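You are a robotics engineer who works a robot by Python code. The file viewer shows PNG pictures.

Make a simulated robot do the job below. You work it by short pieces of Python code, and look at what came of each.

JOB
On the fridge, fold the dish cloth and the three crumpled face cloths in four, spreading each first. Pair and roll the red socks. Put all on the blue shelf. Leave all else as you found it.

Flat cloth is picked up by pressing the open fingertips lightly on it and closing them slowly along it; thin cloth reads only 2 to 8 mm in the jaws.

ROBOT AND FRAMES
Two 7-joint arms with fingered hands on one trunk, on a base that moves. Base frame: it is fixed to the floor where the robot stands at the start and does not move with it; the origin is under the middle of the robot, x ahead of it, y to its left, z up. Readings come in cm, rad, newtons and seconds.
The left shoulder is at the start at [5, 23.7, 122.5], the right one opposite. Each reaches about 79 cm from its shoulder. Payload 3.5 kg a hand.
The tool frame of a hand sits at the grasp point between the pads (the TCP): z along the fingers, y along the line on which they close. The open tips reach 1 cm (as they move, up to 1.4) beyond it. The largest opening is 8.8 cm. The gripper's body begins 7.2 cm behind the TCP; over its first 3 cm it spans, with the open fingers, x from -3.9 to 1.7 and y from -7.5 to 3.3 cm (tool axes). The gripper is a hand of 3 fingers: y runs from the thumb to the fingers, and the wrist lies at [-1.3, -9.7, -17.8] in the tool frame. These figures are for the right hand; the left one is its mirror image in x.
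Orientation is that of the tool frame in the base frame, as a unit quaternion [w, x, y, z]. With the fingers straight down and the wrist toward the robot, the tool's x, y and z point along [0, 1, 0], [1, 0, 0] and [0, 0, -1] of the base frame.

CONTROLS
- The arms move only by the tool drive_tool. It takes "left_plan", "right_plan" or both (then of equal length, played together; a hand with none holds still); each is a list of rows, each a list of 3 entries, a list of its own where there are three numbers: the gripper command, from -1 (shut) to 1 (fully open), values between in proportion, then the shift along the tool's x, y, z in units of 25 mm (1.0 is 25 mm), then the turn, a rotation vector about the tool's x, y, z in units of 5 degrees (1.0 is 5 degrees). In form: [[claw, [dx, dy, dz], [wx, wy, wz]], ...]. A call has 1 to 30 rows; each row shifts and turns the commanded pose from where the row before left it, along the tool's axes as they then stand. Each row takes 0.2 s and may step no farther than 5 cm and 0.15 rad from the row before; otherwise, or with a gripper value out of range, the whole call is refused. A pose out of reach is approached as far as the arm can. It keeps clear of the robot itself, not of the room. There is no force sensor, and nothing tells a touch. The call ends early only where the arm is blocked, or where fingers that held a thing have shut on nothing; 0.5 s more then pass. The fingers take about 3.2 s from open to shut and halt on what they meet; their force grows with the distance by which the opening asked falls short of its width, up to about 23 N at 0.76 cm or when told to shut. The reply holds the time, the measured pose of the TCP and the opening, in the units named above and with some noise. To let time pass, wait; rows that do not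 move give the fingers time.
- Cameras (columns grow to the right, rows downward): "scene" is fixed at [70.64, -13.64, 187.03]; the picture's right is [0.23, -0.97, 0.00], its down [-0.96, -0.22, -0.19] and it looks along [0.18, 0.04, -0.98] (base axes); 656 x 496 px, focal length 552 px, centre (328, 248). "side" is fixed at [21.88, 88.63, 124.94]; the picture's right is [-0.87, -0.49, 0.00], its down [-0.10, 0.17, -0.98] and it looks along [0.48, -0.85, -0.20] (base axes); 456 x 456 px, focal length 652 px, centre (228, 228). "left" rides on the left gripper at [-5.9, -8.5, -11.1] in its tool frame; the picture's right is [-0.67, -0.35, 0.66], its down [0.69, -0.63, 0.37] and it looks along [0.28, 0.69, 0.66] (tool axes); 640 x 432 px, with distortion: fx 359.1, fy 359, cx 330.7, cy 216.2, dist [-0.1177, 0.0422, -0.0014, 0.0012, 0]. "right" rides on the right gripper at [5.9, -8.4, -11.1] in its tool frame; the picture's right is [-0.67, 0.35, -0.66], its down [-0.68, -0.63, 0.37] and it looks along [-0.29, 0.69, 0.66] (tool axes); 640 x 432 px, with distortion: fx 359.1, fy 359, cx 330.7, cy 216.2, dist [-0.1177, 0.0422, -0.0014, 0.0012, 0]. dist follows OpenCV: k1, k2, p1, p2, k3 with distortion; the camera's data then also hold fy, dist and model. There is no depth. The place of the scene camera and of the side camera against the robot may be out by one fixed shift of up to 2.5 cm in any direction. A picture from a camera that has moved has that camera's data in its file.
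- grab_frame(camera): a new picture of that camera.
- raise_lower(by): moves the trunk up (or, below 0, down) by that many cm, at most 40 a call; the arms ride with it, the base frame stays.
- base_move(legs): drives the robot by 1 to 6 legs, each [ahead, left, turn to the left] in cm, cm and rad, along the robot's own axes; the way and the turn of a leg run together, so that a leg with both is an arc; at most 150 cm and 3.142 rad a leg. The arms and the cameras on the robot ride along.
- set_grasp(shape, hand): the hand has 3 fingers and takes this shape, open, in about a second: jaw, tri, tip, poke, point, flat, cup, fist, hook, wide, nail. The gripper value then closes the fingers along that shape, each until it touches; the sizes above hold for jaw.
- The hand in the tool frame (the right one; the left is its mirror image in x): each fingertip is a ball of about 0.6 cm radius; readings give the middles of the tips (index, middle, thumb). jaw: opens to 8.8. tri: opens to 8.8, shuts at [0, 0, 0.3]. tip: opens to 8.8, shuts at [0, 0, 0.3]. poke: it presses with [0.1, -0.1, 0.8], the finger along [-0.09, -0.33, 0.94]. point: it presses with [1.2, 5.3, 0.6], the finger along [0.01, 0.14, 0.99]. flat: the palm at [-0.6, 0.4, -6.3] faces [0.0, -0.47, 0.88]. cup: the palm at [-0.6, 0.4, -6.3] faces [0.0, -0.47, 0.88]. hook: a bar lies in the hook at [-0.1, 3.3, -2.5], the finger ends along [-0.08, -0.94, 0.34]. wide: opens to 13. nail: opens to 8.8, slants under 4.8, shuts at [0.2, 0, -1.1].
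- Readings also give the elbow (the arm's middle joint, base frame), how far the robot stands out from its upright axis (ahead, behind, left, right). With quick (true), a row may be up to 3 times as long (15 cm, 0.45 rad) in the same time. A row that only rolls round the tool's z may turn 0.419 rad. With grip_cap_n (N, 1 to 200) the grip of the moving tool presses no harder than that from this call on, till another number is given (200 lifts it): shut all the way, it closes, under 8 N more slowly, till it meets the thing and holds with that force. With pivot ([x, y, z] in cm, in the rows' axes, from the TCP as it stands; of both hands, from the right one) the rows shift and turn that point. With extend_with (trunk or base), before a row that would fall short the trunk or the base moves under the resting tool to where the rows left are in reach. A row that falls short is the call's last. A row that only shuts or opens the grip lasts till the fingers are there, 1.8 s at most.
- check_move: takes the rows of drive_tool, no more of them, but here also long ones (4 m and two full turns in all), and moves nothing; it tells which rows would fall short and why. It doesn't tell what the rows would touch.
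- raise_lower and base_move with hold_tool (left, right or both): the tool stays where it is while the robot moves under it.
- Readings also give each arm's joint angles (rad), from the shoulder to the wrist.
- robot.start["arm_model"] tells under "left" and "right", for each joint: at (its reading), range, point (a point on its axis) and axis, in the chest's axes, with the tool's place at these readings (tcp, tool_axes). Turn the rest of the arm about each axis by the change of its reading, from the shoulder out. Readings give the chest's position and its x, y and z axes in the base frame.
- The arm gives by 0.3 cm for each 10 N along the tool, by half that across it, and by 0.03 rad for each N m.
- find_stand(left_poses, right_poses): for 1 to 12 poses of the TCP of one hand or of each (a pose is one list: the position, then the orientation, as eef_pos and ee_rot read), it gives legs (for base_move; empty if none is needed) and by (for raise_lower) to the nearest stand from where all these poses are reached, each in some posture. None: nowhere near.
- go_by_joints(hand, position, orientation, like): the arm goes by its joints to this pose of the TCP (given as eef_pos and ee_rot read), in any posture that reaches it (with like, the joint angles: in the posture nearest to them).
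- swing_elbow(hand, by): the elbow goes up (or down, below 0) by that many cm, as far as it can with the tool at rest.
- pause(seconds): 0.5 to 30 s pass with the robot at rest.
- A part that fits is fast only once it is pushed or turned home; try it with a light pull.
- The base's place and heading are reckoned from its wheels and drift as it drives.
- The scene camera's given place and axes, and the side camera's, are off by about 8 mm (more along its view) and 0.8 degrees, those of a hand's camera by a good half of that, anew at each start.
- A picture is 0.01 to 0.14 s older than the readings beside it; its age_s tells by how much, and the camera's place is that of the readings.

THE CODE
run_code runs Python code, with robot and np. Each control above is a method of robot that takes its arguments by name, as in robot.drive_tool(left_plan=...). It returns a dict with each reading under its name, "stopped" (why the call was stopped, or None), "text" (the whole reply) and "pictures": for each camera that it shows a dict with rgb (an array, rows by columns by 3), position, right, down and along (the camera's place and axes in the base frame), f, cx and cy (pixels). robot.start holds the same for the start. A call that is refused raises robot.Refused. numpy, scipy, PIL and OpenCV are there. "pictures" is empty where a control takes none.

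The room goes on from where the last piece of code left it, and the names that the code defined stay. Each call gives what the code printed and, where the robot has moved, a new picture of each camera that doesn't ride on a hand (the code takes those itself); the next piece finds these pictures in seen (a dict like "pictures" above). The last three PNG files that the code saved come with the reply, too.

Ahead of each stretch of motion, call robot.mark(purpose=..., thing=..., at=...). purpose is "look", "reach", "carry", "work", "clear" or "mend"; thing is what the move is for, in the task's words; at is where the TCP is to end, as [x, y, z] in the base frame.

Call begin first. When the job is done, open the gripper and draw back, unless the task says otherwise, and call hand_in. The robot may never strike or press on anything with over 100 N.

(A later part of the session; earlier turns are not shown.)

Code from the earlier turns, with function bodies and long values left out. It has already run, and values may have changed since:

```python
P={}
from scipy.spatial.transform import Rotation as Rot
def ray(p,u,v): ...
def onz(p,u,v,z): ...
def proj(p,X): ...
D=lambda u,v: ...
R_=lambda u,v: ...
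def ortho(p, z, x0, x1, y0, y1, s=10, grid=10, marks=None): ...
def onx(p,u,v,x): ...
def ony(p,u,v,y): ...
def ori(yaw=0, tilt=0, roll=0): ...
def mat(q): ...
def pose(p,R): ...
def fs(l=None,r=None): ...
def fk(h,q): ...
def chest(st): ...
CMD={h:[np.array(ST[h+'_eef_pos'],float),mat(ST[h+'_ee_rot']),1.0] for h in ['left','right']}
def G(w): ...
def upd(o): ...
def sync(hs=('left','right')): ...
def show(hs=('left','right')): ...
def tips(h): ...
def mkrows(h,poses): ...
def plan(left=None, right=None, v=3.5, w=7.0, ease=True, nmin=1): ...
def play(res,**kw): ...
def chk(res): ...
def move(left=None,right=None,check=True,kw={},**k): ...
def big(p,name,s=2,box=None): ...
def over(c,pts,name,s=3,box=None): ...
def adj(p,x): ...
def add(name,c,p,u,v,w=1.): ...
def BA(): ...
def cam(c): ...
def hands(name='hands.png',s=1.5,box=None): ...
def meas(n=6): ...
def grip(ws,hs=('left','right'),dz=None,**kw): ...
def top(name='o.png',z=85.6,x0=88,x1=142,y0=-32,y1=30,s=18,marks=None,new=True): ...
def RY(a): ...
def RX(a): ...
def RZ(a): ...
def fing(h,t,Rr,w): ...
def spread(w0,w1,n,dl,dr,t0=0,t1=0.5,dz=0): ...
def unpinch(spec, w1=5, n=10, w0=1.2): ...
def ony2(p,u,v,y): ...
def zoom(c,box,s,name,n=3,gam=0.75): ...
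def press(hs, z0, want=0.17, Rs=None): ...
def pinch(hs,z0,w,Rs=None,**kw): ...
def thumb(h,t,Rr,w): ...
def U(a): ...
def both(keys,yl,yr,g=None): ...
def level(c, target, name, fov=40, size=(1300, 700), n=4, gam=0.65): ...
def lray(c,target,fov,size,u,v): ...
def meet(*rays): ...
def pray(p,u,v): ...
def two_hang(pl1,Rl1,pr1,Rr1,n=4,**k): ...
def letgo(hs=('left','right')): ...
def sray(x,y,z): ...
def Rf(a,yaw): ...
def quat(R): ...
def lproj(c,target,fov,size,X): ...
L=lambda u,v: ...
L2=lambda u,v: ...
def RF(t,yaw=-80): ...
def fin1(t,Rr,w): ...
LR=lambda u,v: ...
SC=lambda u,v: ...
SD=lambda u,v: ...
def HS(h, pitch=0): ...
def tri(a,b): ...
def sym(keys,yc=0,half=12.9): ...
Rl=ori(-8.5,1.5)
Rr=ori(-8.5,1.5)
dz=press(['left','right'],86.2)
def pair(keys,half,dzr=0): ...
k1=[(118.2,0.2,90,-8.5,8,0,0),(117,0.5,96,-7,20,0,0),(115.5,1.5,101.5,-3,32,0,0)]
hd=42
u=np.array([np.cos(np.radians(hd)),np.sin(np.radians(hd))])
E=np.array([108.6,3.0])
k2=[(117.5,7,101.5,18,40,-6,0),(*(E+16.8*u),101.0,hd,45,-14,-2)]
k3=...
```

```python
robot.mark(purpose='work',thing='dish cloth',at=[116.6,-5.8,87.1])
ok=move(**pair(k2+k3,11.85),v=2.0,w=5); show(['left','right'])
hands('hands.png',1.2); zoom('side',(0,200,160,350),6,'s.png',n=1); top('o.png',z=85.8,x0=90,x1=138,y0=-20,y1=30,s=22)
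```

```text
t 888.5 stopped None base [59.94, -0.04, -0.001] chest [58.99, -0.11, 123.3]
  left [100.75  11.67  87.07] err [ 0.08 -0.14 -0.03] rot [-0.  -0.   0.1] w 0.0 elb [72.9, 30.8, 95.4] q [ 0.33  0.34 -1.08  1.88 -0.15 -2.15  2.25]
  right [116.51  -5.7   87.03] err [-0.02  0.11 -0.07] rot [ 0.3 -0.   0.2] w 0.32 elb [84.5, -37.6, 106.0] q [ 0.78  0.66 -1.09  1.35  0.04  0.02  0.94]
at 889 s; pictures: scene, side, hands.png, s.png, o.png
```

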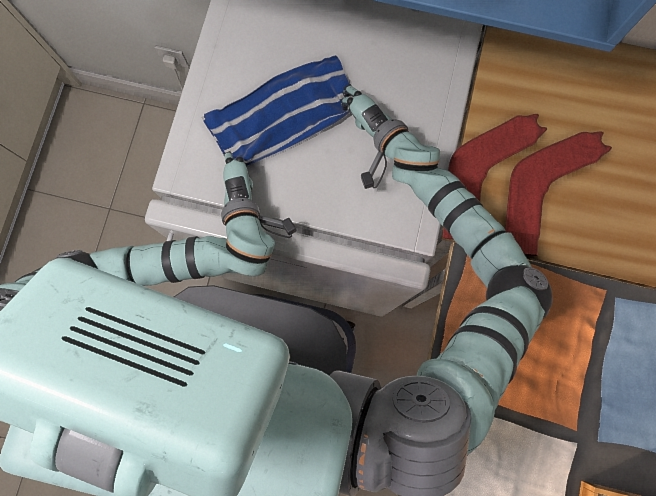

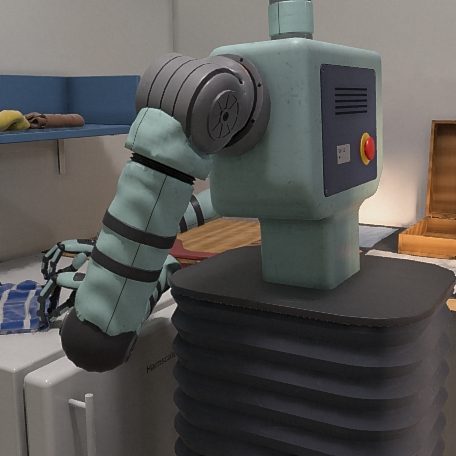

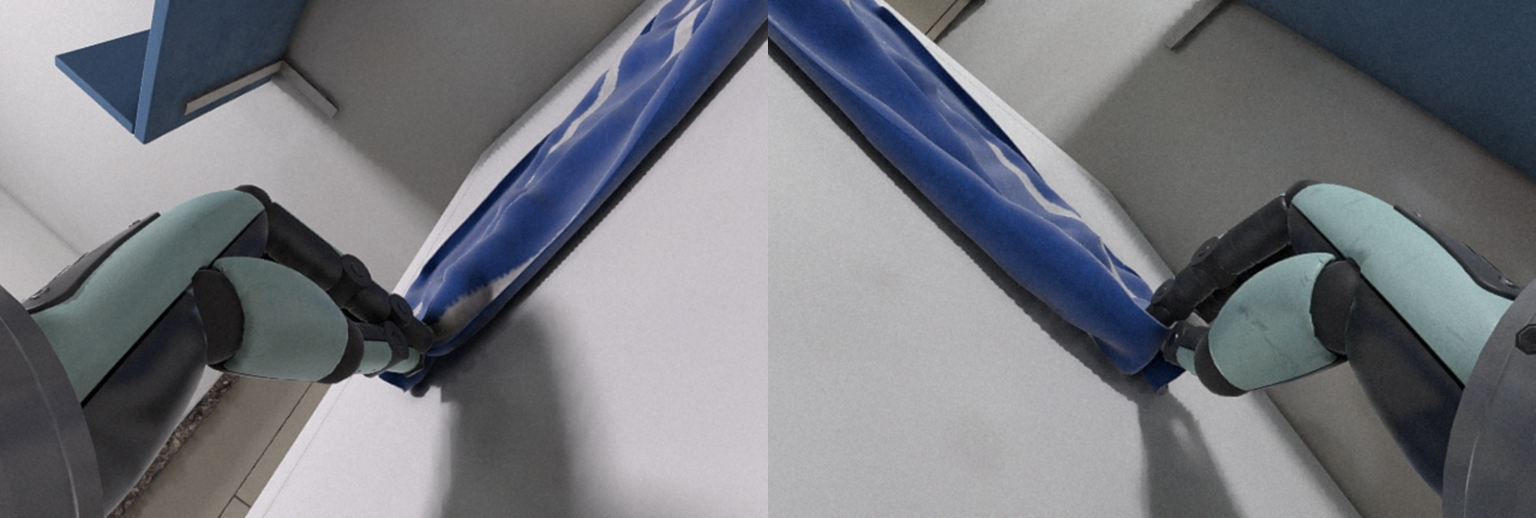

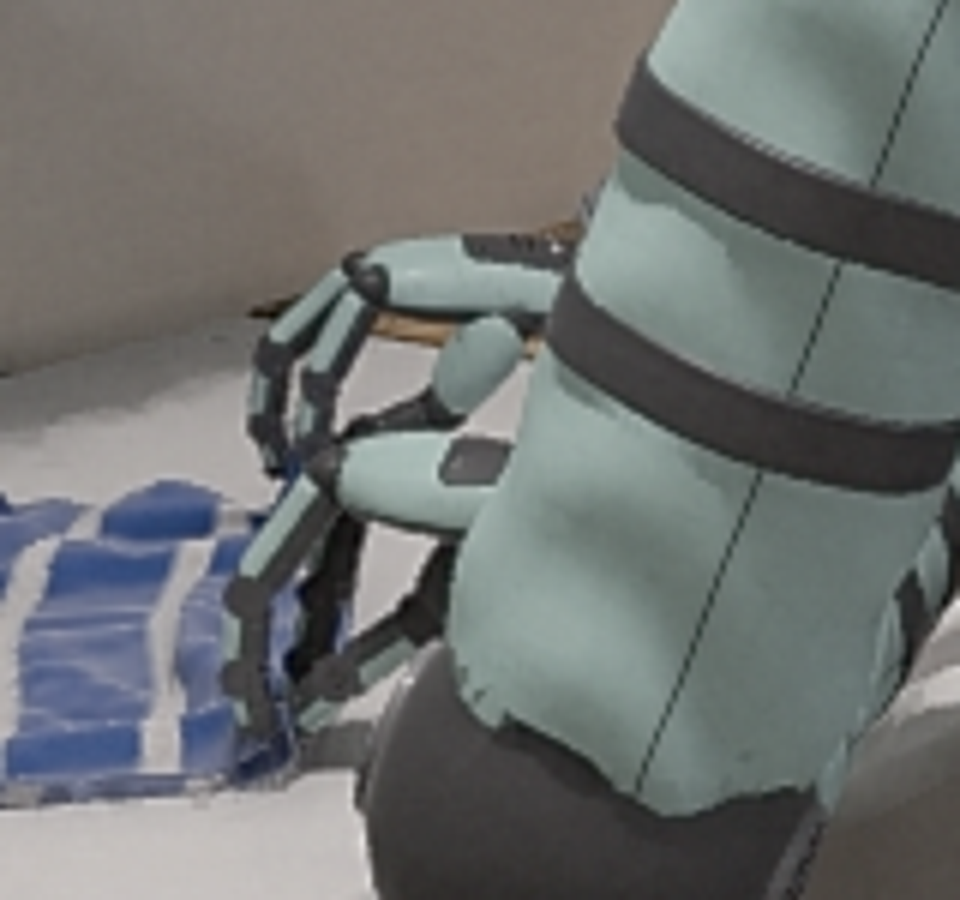

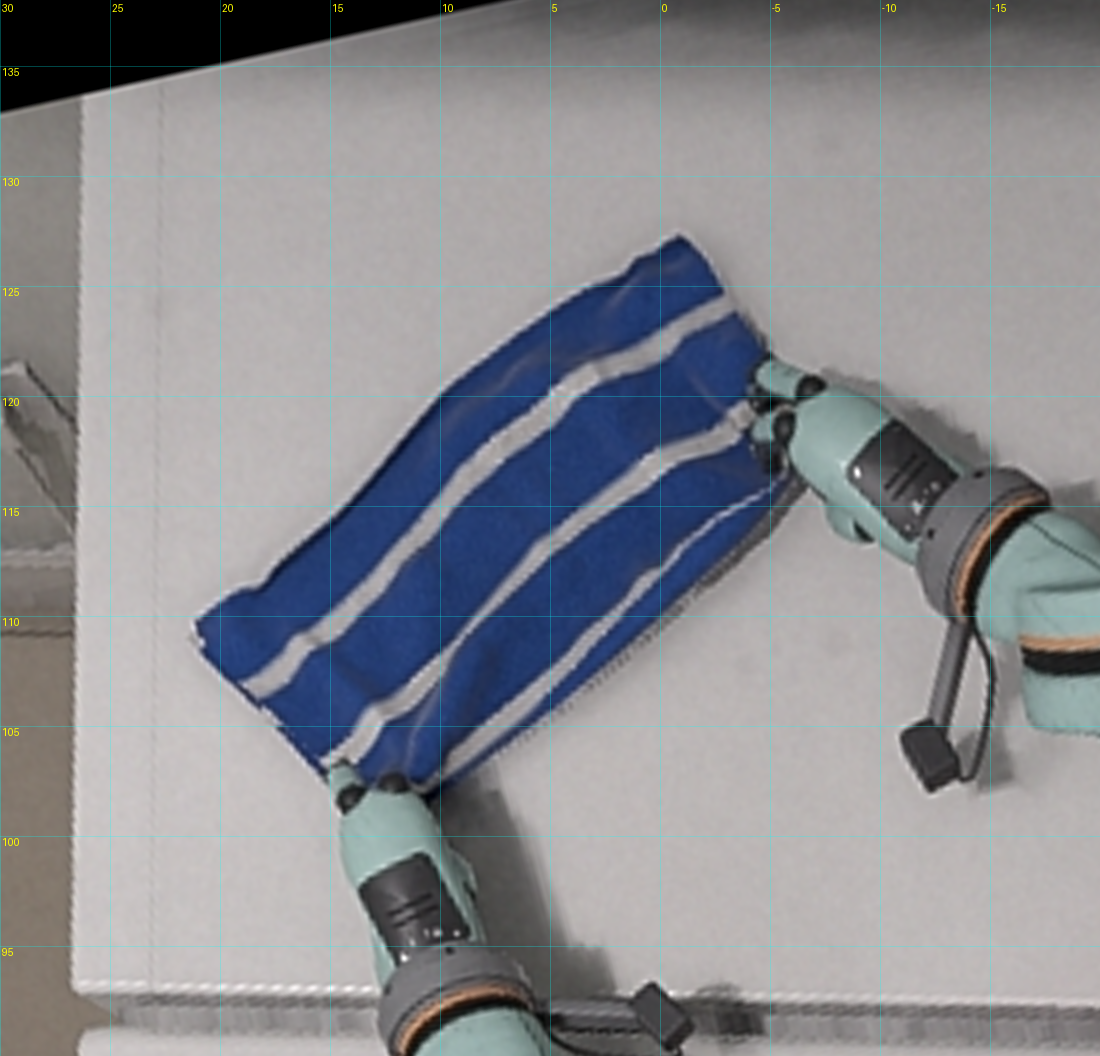

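```python
robot.mark(purpose='clear',thing='dish cloth',at=[113,-8,93])
def letgo2(hd,hs=('left','right')):
    u3=np.array([np.cos(np.radians(hd)),np.sin(np.radians(hd)),0]); res={}
    for h in hs:
        p,Rr_,g=CMD[h]; rot=lambda a: Rr_@Rot.from_euler('x',a,degrees=True).as_matrix()
        res[h]=[(p-u3*d+[0,0,dz],rot(a),G(w)) for d,dz,a,w in [(0,0,0,1.0),(0.1,0.1,0,1.6),(0.3,0.3,0,2.2),(0.9,0.45,0,2.2),(1.8,0.7,2,2.2),(2.5,1.6,7,2.2),(2.7,3.0,13,2.2)]]
    if chk(res): play(res)
letgo2(42)
res=plan(left=[((104,16,94),ori(0,12),G(4.4)),((112,19,95),ori(-40,3))],right=[((112,-7,94),ori(30,12),G(4.4)),((106,-4,95),ori(0,3))],v=3,w=7)
if chk(res): play(res)
show(['left','right'])
hands('hands.png',1.2); top('o.png',z=85.7,x0=92,x1=134,y0=-14,y1=28,s=26)
```

```text
t 895.5 stopped None base [59.94, -0.04, -0.001] chest [59.08, 0.04, 123.31]
  left [112.09  19.03  94.96] err [ 0.09  0.03 -0.04] rot [-0.1 -0.1 -0.1] w 4.28 elb [82.5, 45.3, 112.9] q [ 0.8   1.   -0.81  1.76  1.41 -1.04  0.41]
  right [105.96  -3.98  94.94] err [-0.04  0.02 -0.06] rot [-0.1  0.   0.1] w 4.24 elb [92.6, -33.4, 118.3] q [ 1.31  0.66 -1.45  1.96  1.12 -1.74  2.23]
at 895 s; pictures: scene, side, hands.png, o.png
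```

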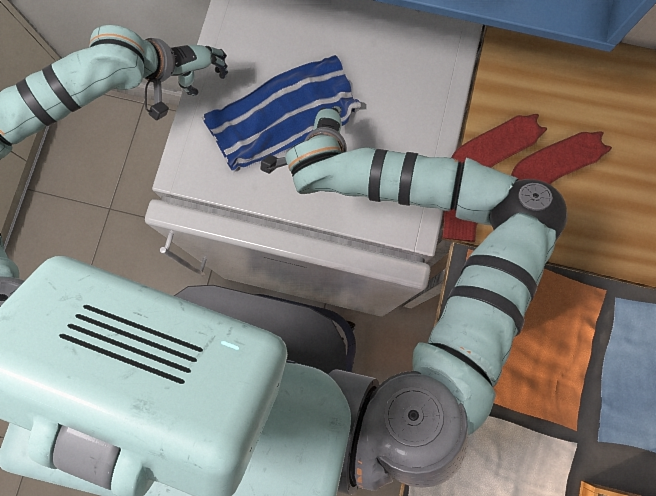

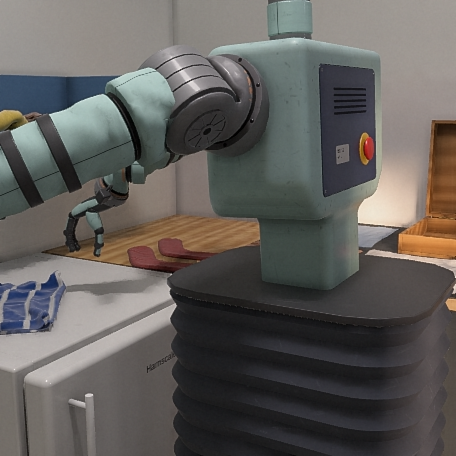

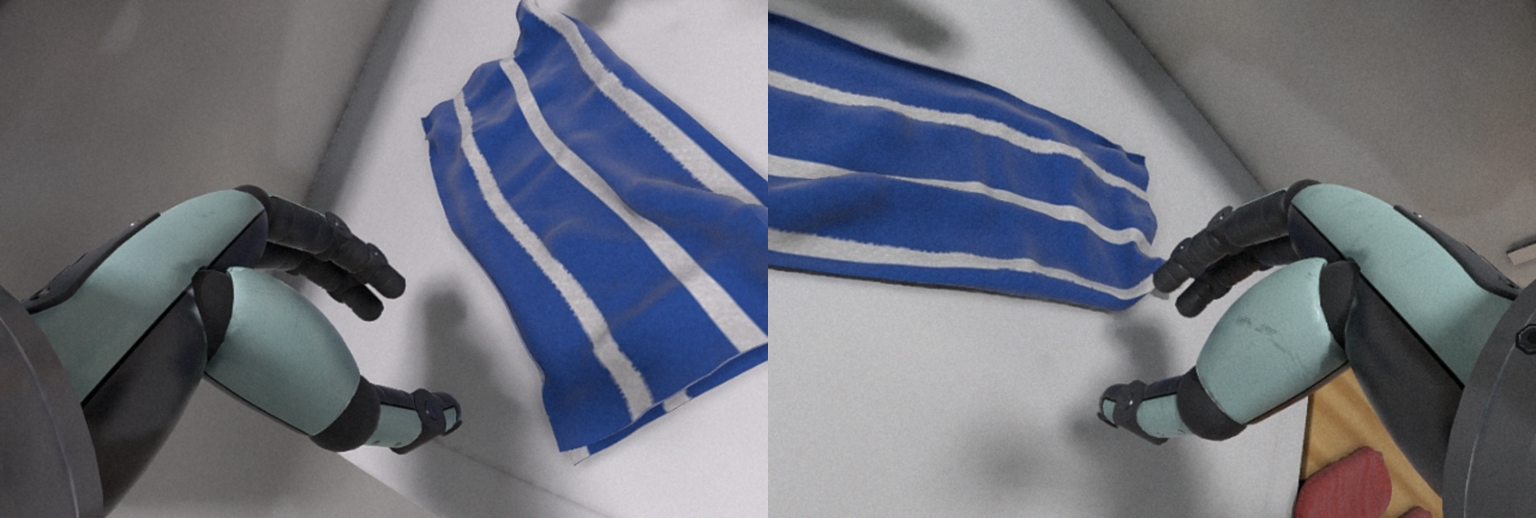

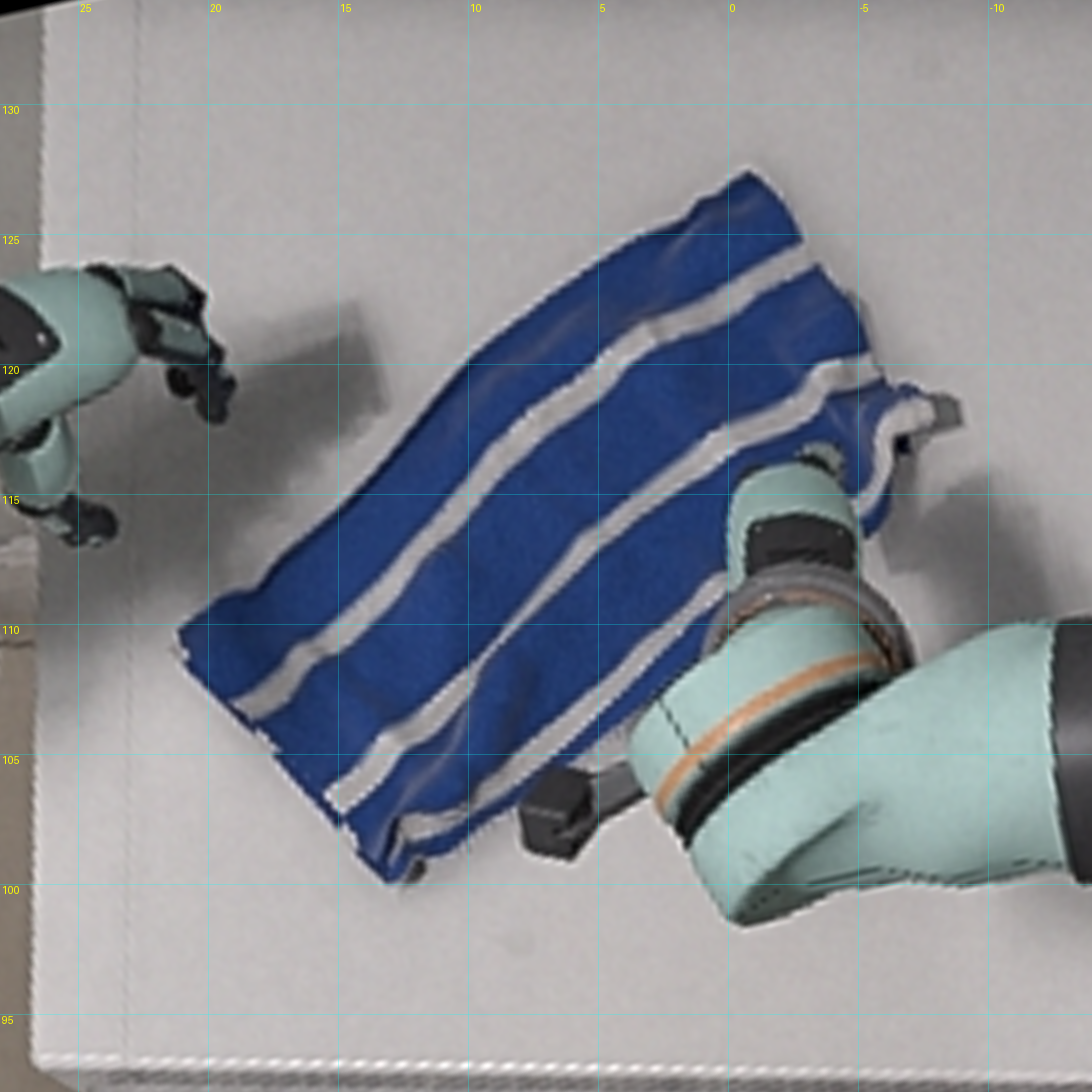

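```python
robot.mark(purpose='reach',thing='green face cloth',at=[128.6,10.8,119.2])
Rg=ori(-8,5)
res=plan(left=[((108,19,110),ori(-25,8),G(4.0)),((113,15,124.5),ori(-12,10)),((124,11.5,125),Rg),((128.6,10.8,123),Rg),((128.6,10.8,121.5),Rg)],v=4.0)
print(chk(plan(left=[((108,19,110),ori(-25,8),G(4.0)),((113,15,124.5),ori(-12,10)),((128.6,10.8,123),Rg),((128.6,10.8,119),Rg),((128.9,30,119),Rg)])))
if chk(res): play(res)
show(['left']); big(cam('left'),'l.png',2); ortho(P['left'],119.3,118,142,-4,24,30,grid=5).save('o.png')
```

```text
True
t 898.7 stopped None base [59.93, -0.04, -0.001] chest [59.14, -0.0, 123.31]
  left [128.74  10.85 121.53] err [0.14 0.05 0.03] rot [ 0.  -0.2 -0.1] w 4.0 elb [94.5, 28.1, 128.9] q [ 1.64  0.58 -0.89  0.93  1.49 -1.54  0.96]
at 899 s; pictures: scene, side, l.png, o.png
```

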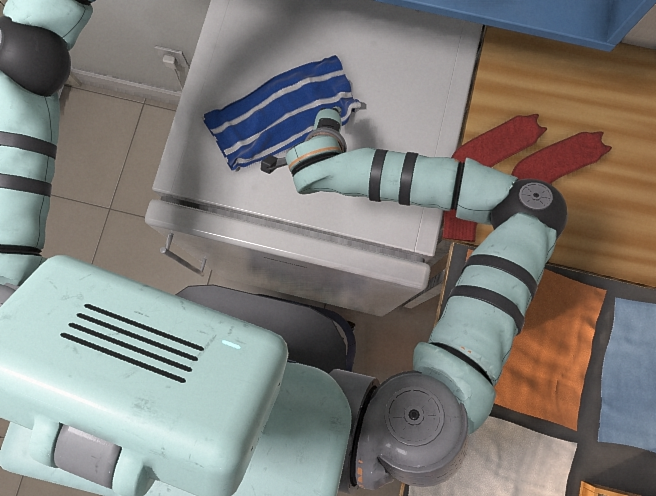

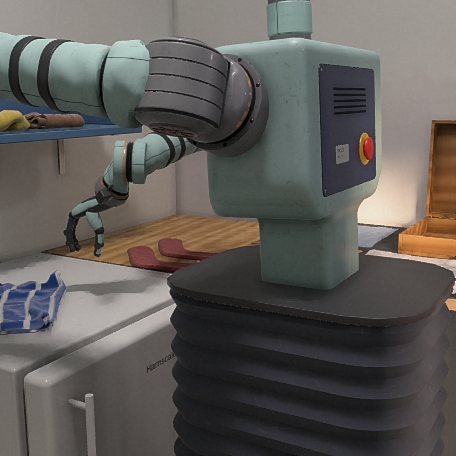

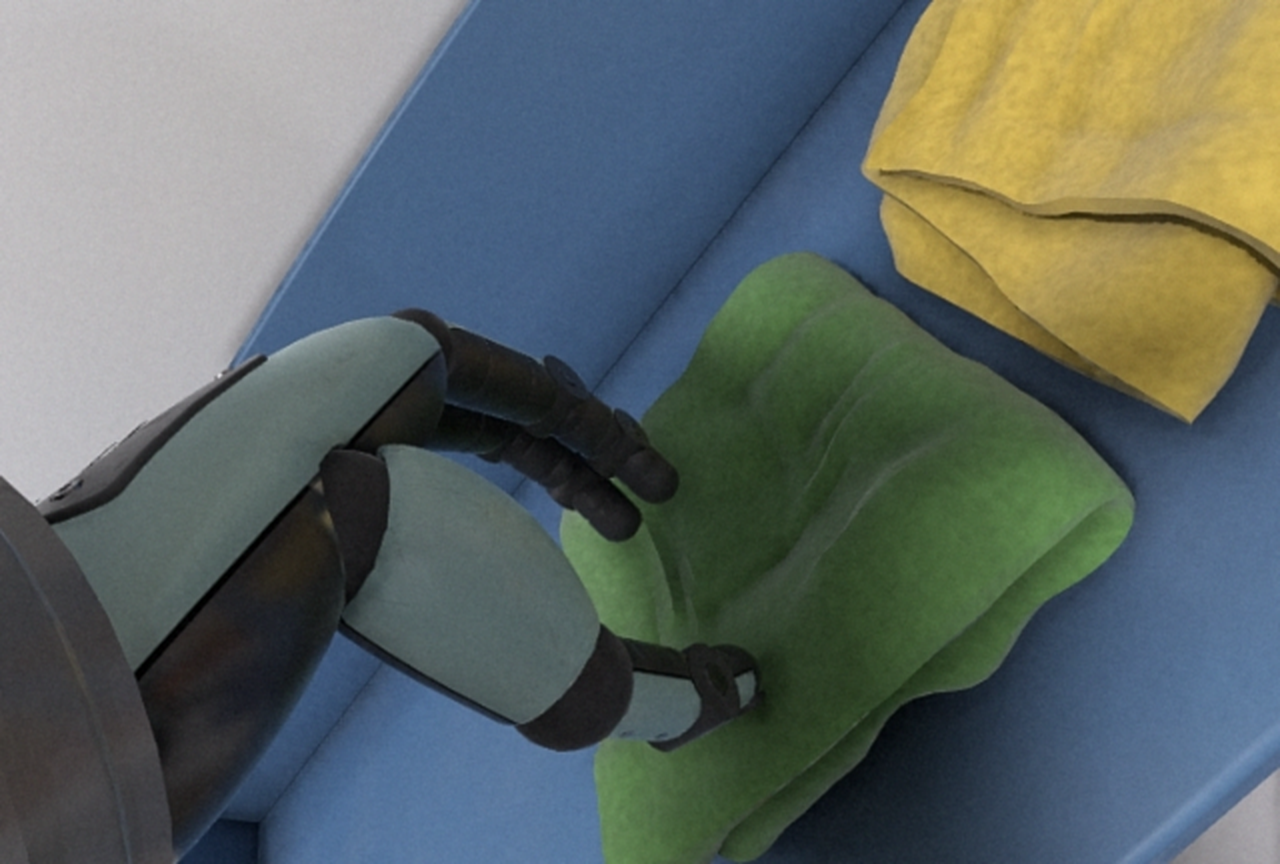

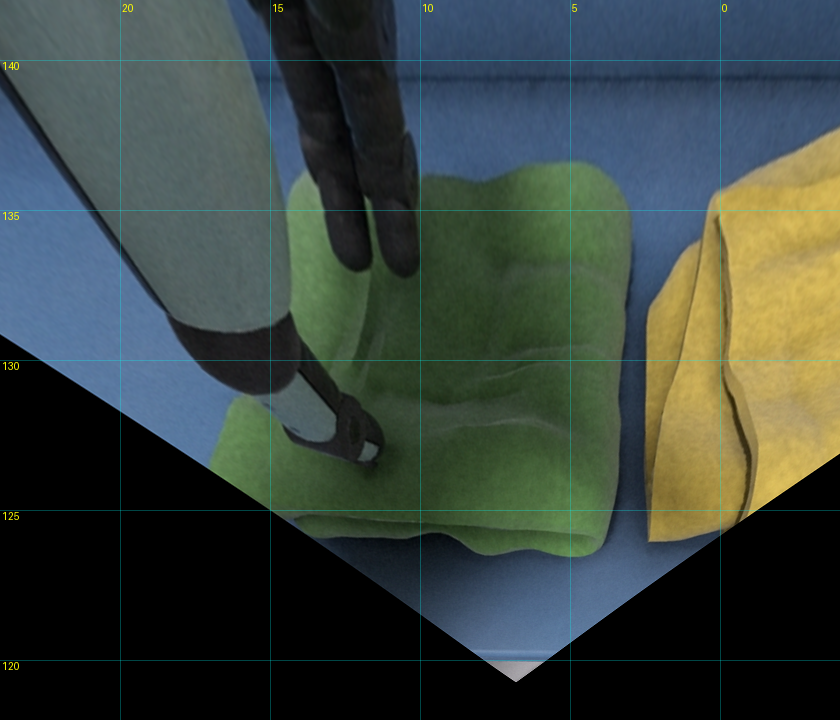

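```python
move(left=[((129.5,10.5,120.4),Rg,G(3.4))],v=1,nmin=3)
press(['left'],119.35)
zl=CMD['left'][0][2]
robot.mark(purpose='carry',thing='green face cloth',at=[129.7,29.5,119.2])
move(left=[((129.7,29.8,zl+0.03),Rg)],v=2.4); show(['left'])
big(cam('left'),'a.png',2)
robot.mark(purpose='clear',thing='green face cloth',at=[120,30,128])
move(left=[((129.7,29.8,122),Rg),((122,28,128),ori(-15,10))],v=3.2)
big(cam('left'),'l.png',2); ortho(P['left'],119.3,118,142,-14,42,24,grid=5).save('o.png')
```

```text
press {'left': (119.65, np.float64(0.3))}
  tips left [[131.61, 9.67, 119.44], [131.89, 11.02, 119.61], [127.18, 10.82, 119.17]]
t 903.8 stopped None base [59.94, -0.04, -0.001] chest [59.03, -0.08, 123.31]
  left [129.73  29.74 119.62] err [ 0.03 -0.06  0.22] rot [-0.1 -0.  -0.1] w 3.5 elb [91.8, 37.0, 126.8] q [ 1.47  0.85 -0.73  0.87  1.58 -1.45  0.54]
at 906 s; pictures: scene, side, a.png, l.png, o.png
```

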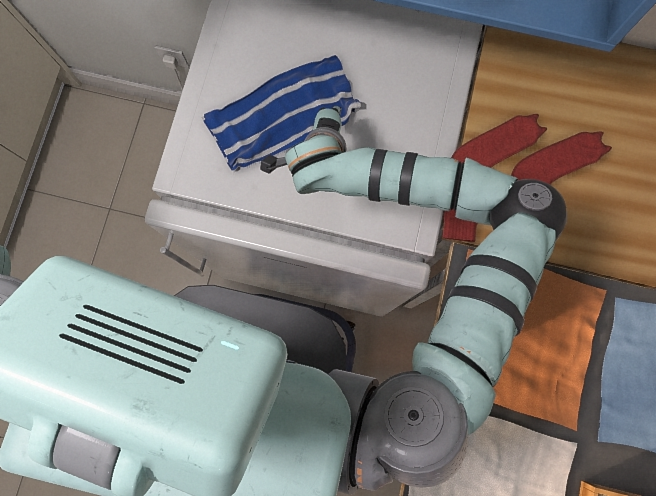

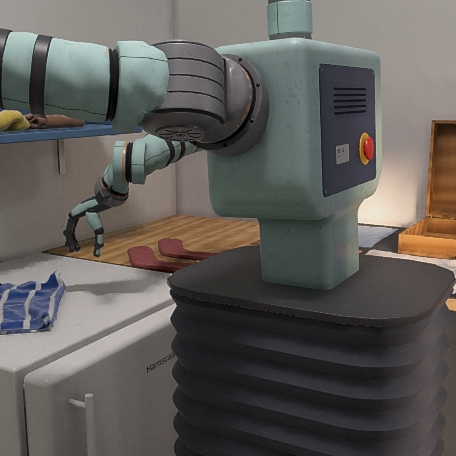

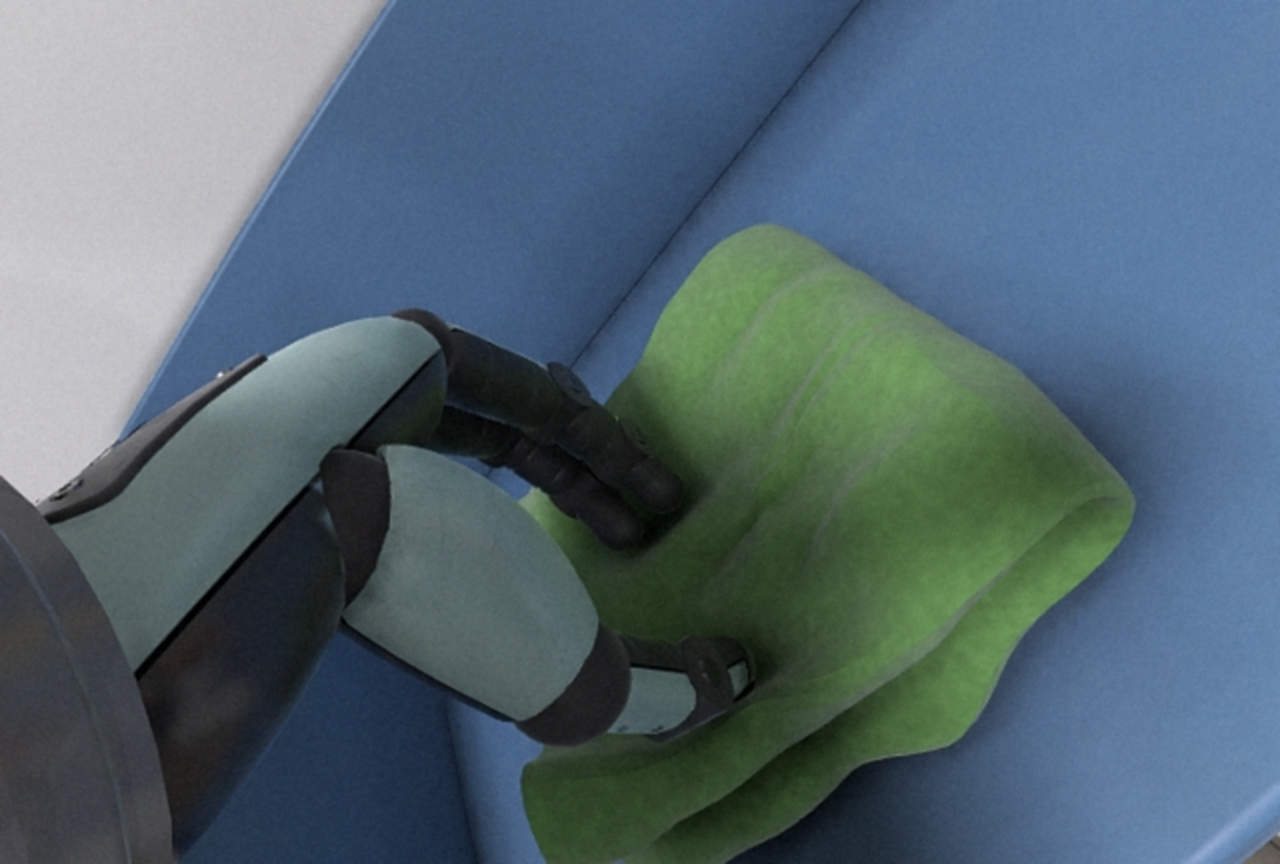

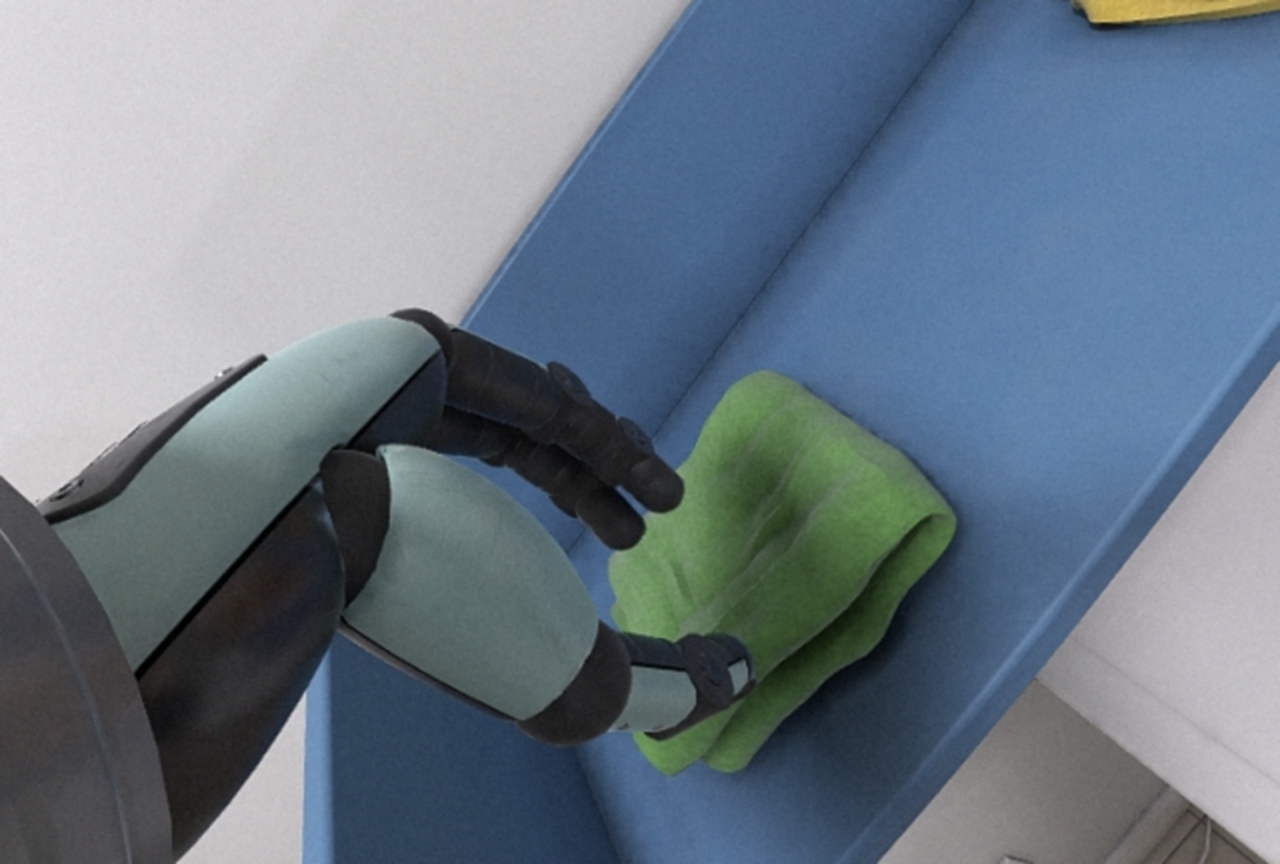

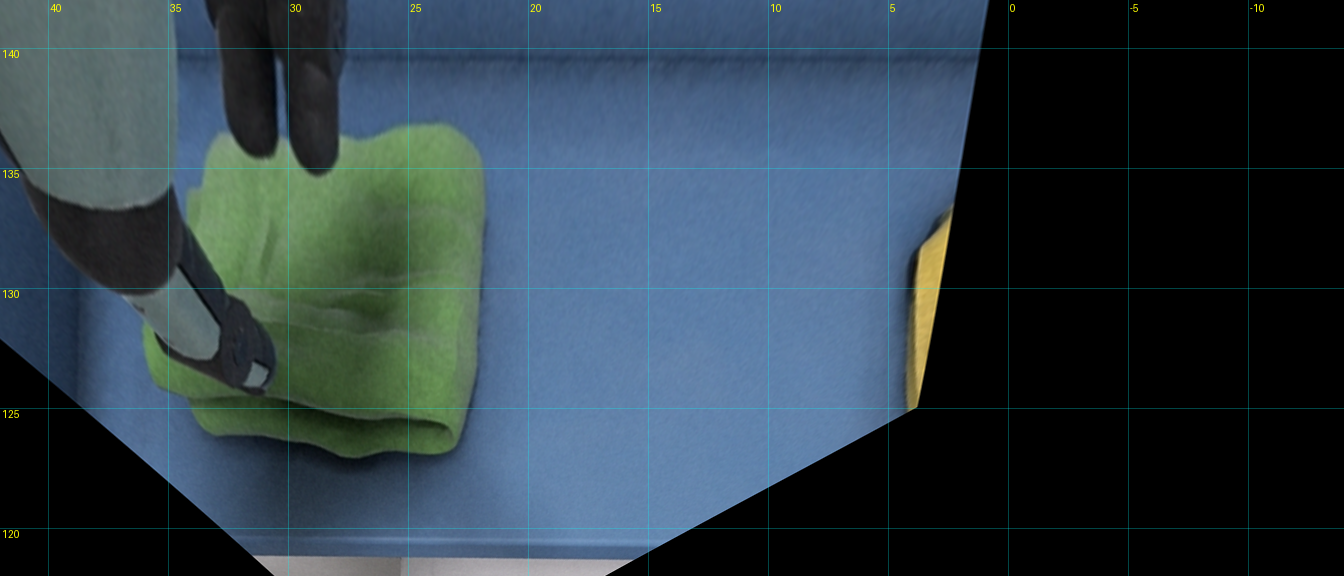

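```python
def pair2(keys,half,g=None):
    L=[];R_=[]
    for cx,cy,z,hd,t,al,ro in keys:
        n=np.array([-np.sin(np.radians(hd)),np.cos(np.radians(hd)),0]); c=np.array([cx,cy,z])
        L.append((c+half*n,ori(hd-al,t,-ro),g)); R_.append((c-half*n,ori(hd+al,t,ro),g))
    return dict(left=L,right=R_)
H2=-50.7; C2=(114.1,5.8)
app=pair2([(*C2,90,H2,1.5,18,7),(*C2,87.3,H2,1.5,18,7)],4.4,G(5.2))
app['left']=[((112,26,126),ori(-30,10),G(5.2)),((108,22,110),ori(-50,6)),((114,13,96),ori(-66,3,-6))]+app['left']
pr=CMD['right'][0]
app['right']=[(pr,None,G(5.2)),((107,-2,95),ori(-15,3,3)),((109.5,1.5,93),ori(-30,2,7))]+app['right']
print('app',chk(plan(**app)))
rest=pair2([(*C2,86.2,H2,1.5,18,7),(114.1,5.6,92,H2+3,10,18,7),(114.5,4,101.5,-35,28,18,7),(117,1,101.3,0,40,18,7),(110,1,94,0,38,18,7),(101,1,87.2,0,36,18,7),(107,3,101,0,38,18,7),(108,8,122,0,45,18,7),(114,10.5,133.5,0,55,16,7),(135.3,10.5,132,0,60,14,7),(130,10.5,126,0,55,14,7),(121,10.5,119.5,0,48,14,7)],4.4)
print('all',chk(plan(left=app['left']+rest['left'],right=app['right']+rest['right'])))
```

```text
app True
all True
at 906 s; pictures: scene, side
```

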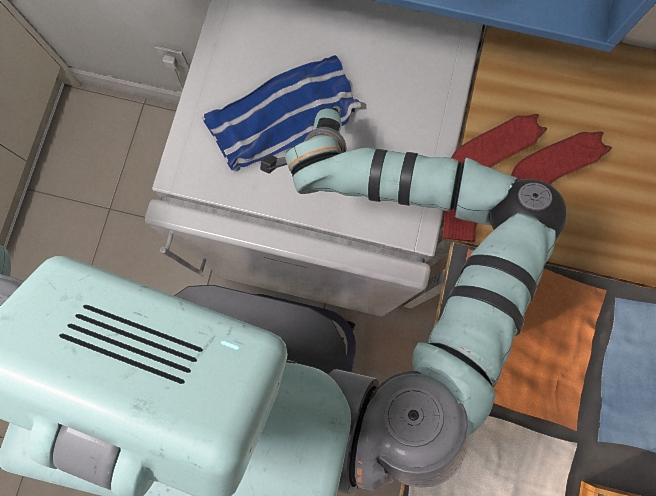

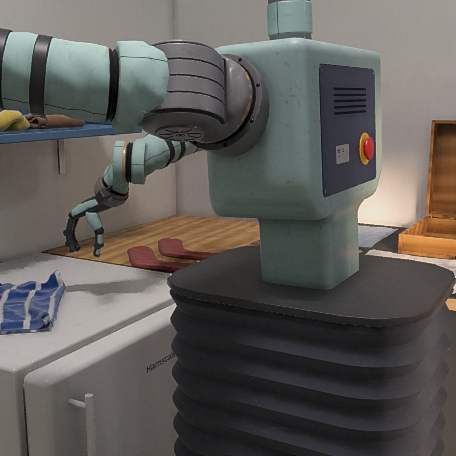

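```python
robot.mark(purpose='reach',thing='dish cloth',at=[110.7,3.0,86.3])
move(**app,v=3.6); show(['left','right']); print(tips('left').round(2),tips('right').round(2))
hands('hands.png',1.2); top('o.png',z=85.7,x0=92,x1=134,y0=-14,y1=28,s=26)
```

```text
t 910.2 stopped None base [59.93, -0.04, -0.001] chest [59.14, 0.02, 123.29]
  left [117.63   8.47  87.28] err [ 0.13 -0.12 -0.02] rot [ 0.  -0.1 -0.1] w 5.08 elb [90.3, 29.3, 109.2] q [ 1.    0.41 -0.72  0.85  1.85 -1.29 -0.53]
  right [110.7    3.03  87.25] err [ 0.    0.02 -0.05] rot [ 0.  -0.   0.4] w 5.08 elb [92.5, -21.0, 112.9] q [ 1.27  0.21 -1.47  1.32  1.16 -1.83  2.69]
[[118.23   5.29  87.11]
 [119.61   5.79  86.93]
 [116.39  11.46  87.05]] [[113.67   1.74  87.1 ]
 [112.91   0.46  86.94]
 [108.01   4.77  86.82]]
at 910 s; pictures: scene, side, hands.png, o.png
```

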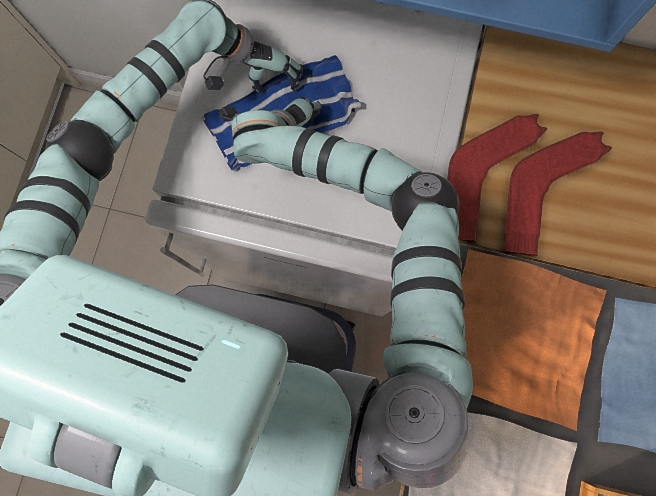

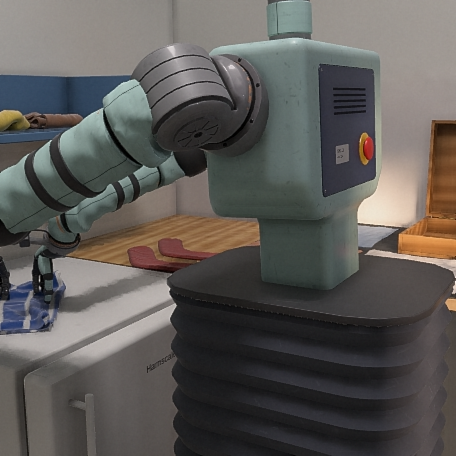

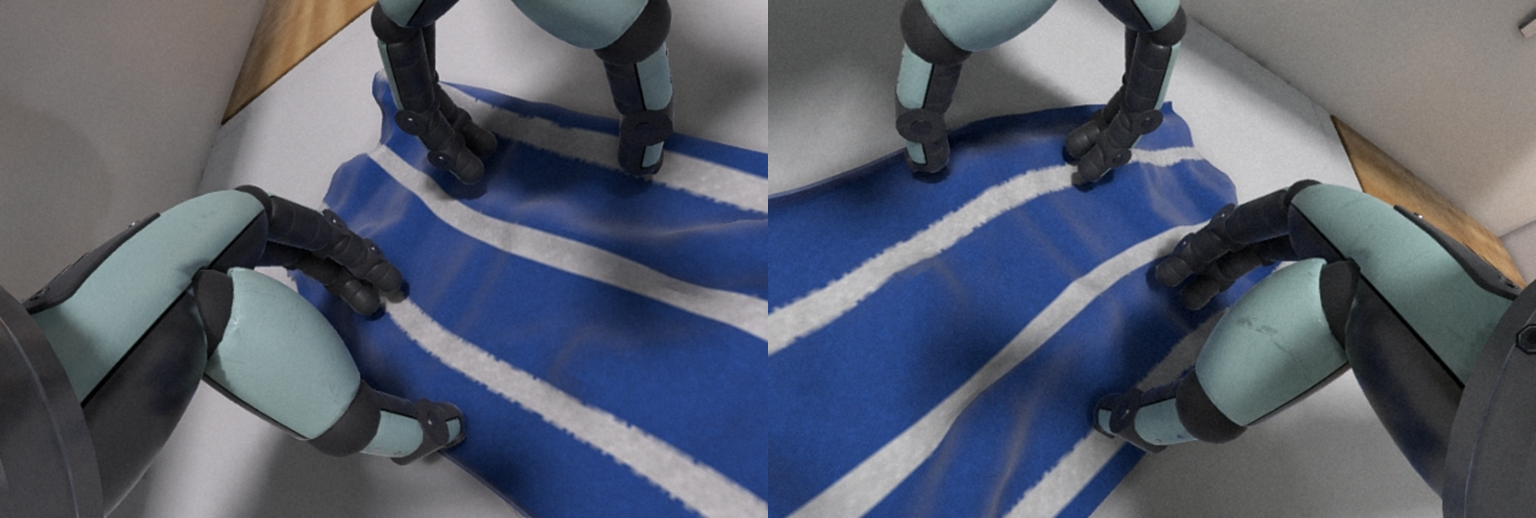

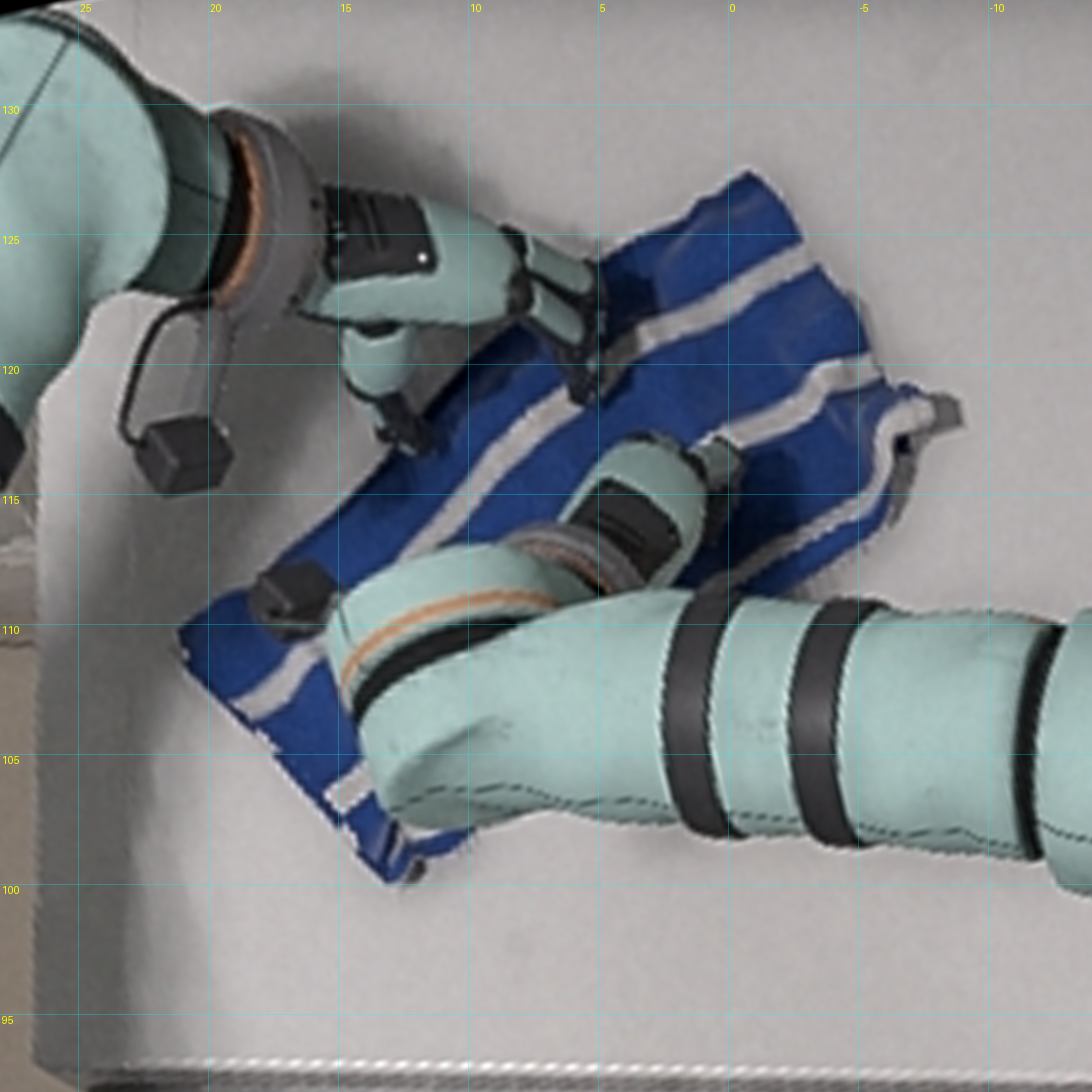

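```python
C2=(113.6,5.4); HF=4.05
move(**pair2([(*C2,86.9,H2,1.5,18,7)],HF,G(5.2)),v=0.6)
dz=press(['left','right'],86.4)
grip([4.8,4.4,4.0,3.6,3.2,2.8,2.4,2.0],dz=dz); show(['left','right'])
hands('hands.png',1.2); top('o.png',z=85.7,x0=92,x1=134,y0=-14,y1=28,s=26)
```

```text
press {'left': (86.42, np.float64(0.02)), 'right': (86.36, np.float64(-0.04))}
  press {'left': (86.26, np.float64(0.06)), 'right': (86.17, np.float64(-0.03))}
  press {'left': (86.27, np.float64(0.27)), 'right': (86.1, np.float64(0.1))}
  press {'left': (86.22, np.float64(0.22)), 'right': (86.08, np.float64(0.28))}
  tips left [[117.05, 5.53, 85.85], [118.59, 5.76, 85.93], [115.91, 9.78, 85.95]]
  tips right [[113.42, 1.54, 85.93], [112.68, 0.38, 85.71], [107.74, 4.67, 85.77]]
t 919.2 stopped None base [59.94, -0.04, -0.001] chest [59.05, -0.0, 123.3]
  left [116.81   7.8   86.11] err [ 0.08 -0.17  0.11] rot [-0.1 -0.2 -0.1] w 1.78 elb [89.8, 29.3, 108.3] q [ 0.98  0.4  -0.73  0.87  1.82 -1.26 -0.53]
  right [110.54   2.9   86.01] err [0.07 0.07 0.14] rot [-0.1 -0.1 -0.2] w 1.64 elb [92.2, -20.8, 112.2] q [ 1.25  0.2  -1.48  1.29  1.13 -1.81  2.69]
at 919 s; pictures: scene, side, hands.png, o.png
```

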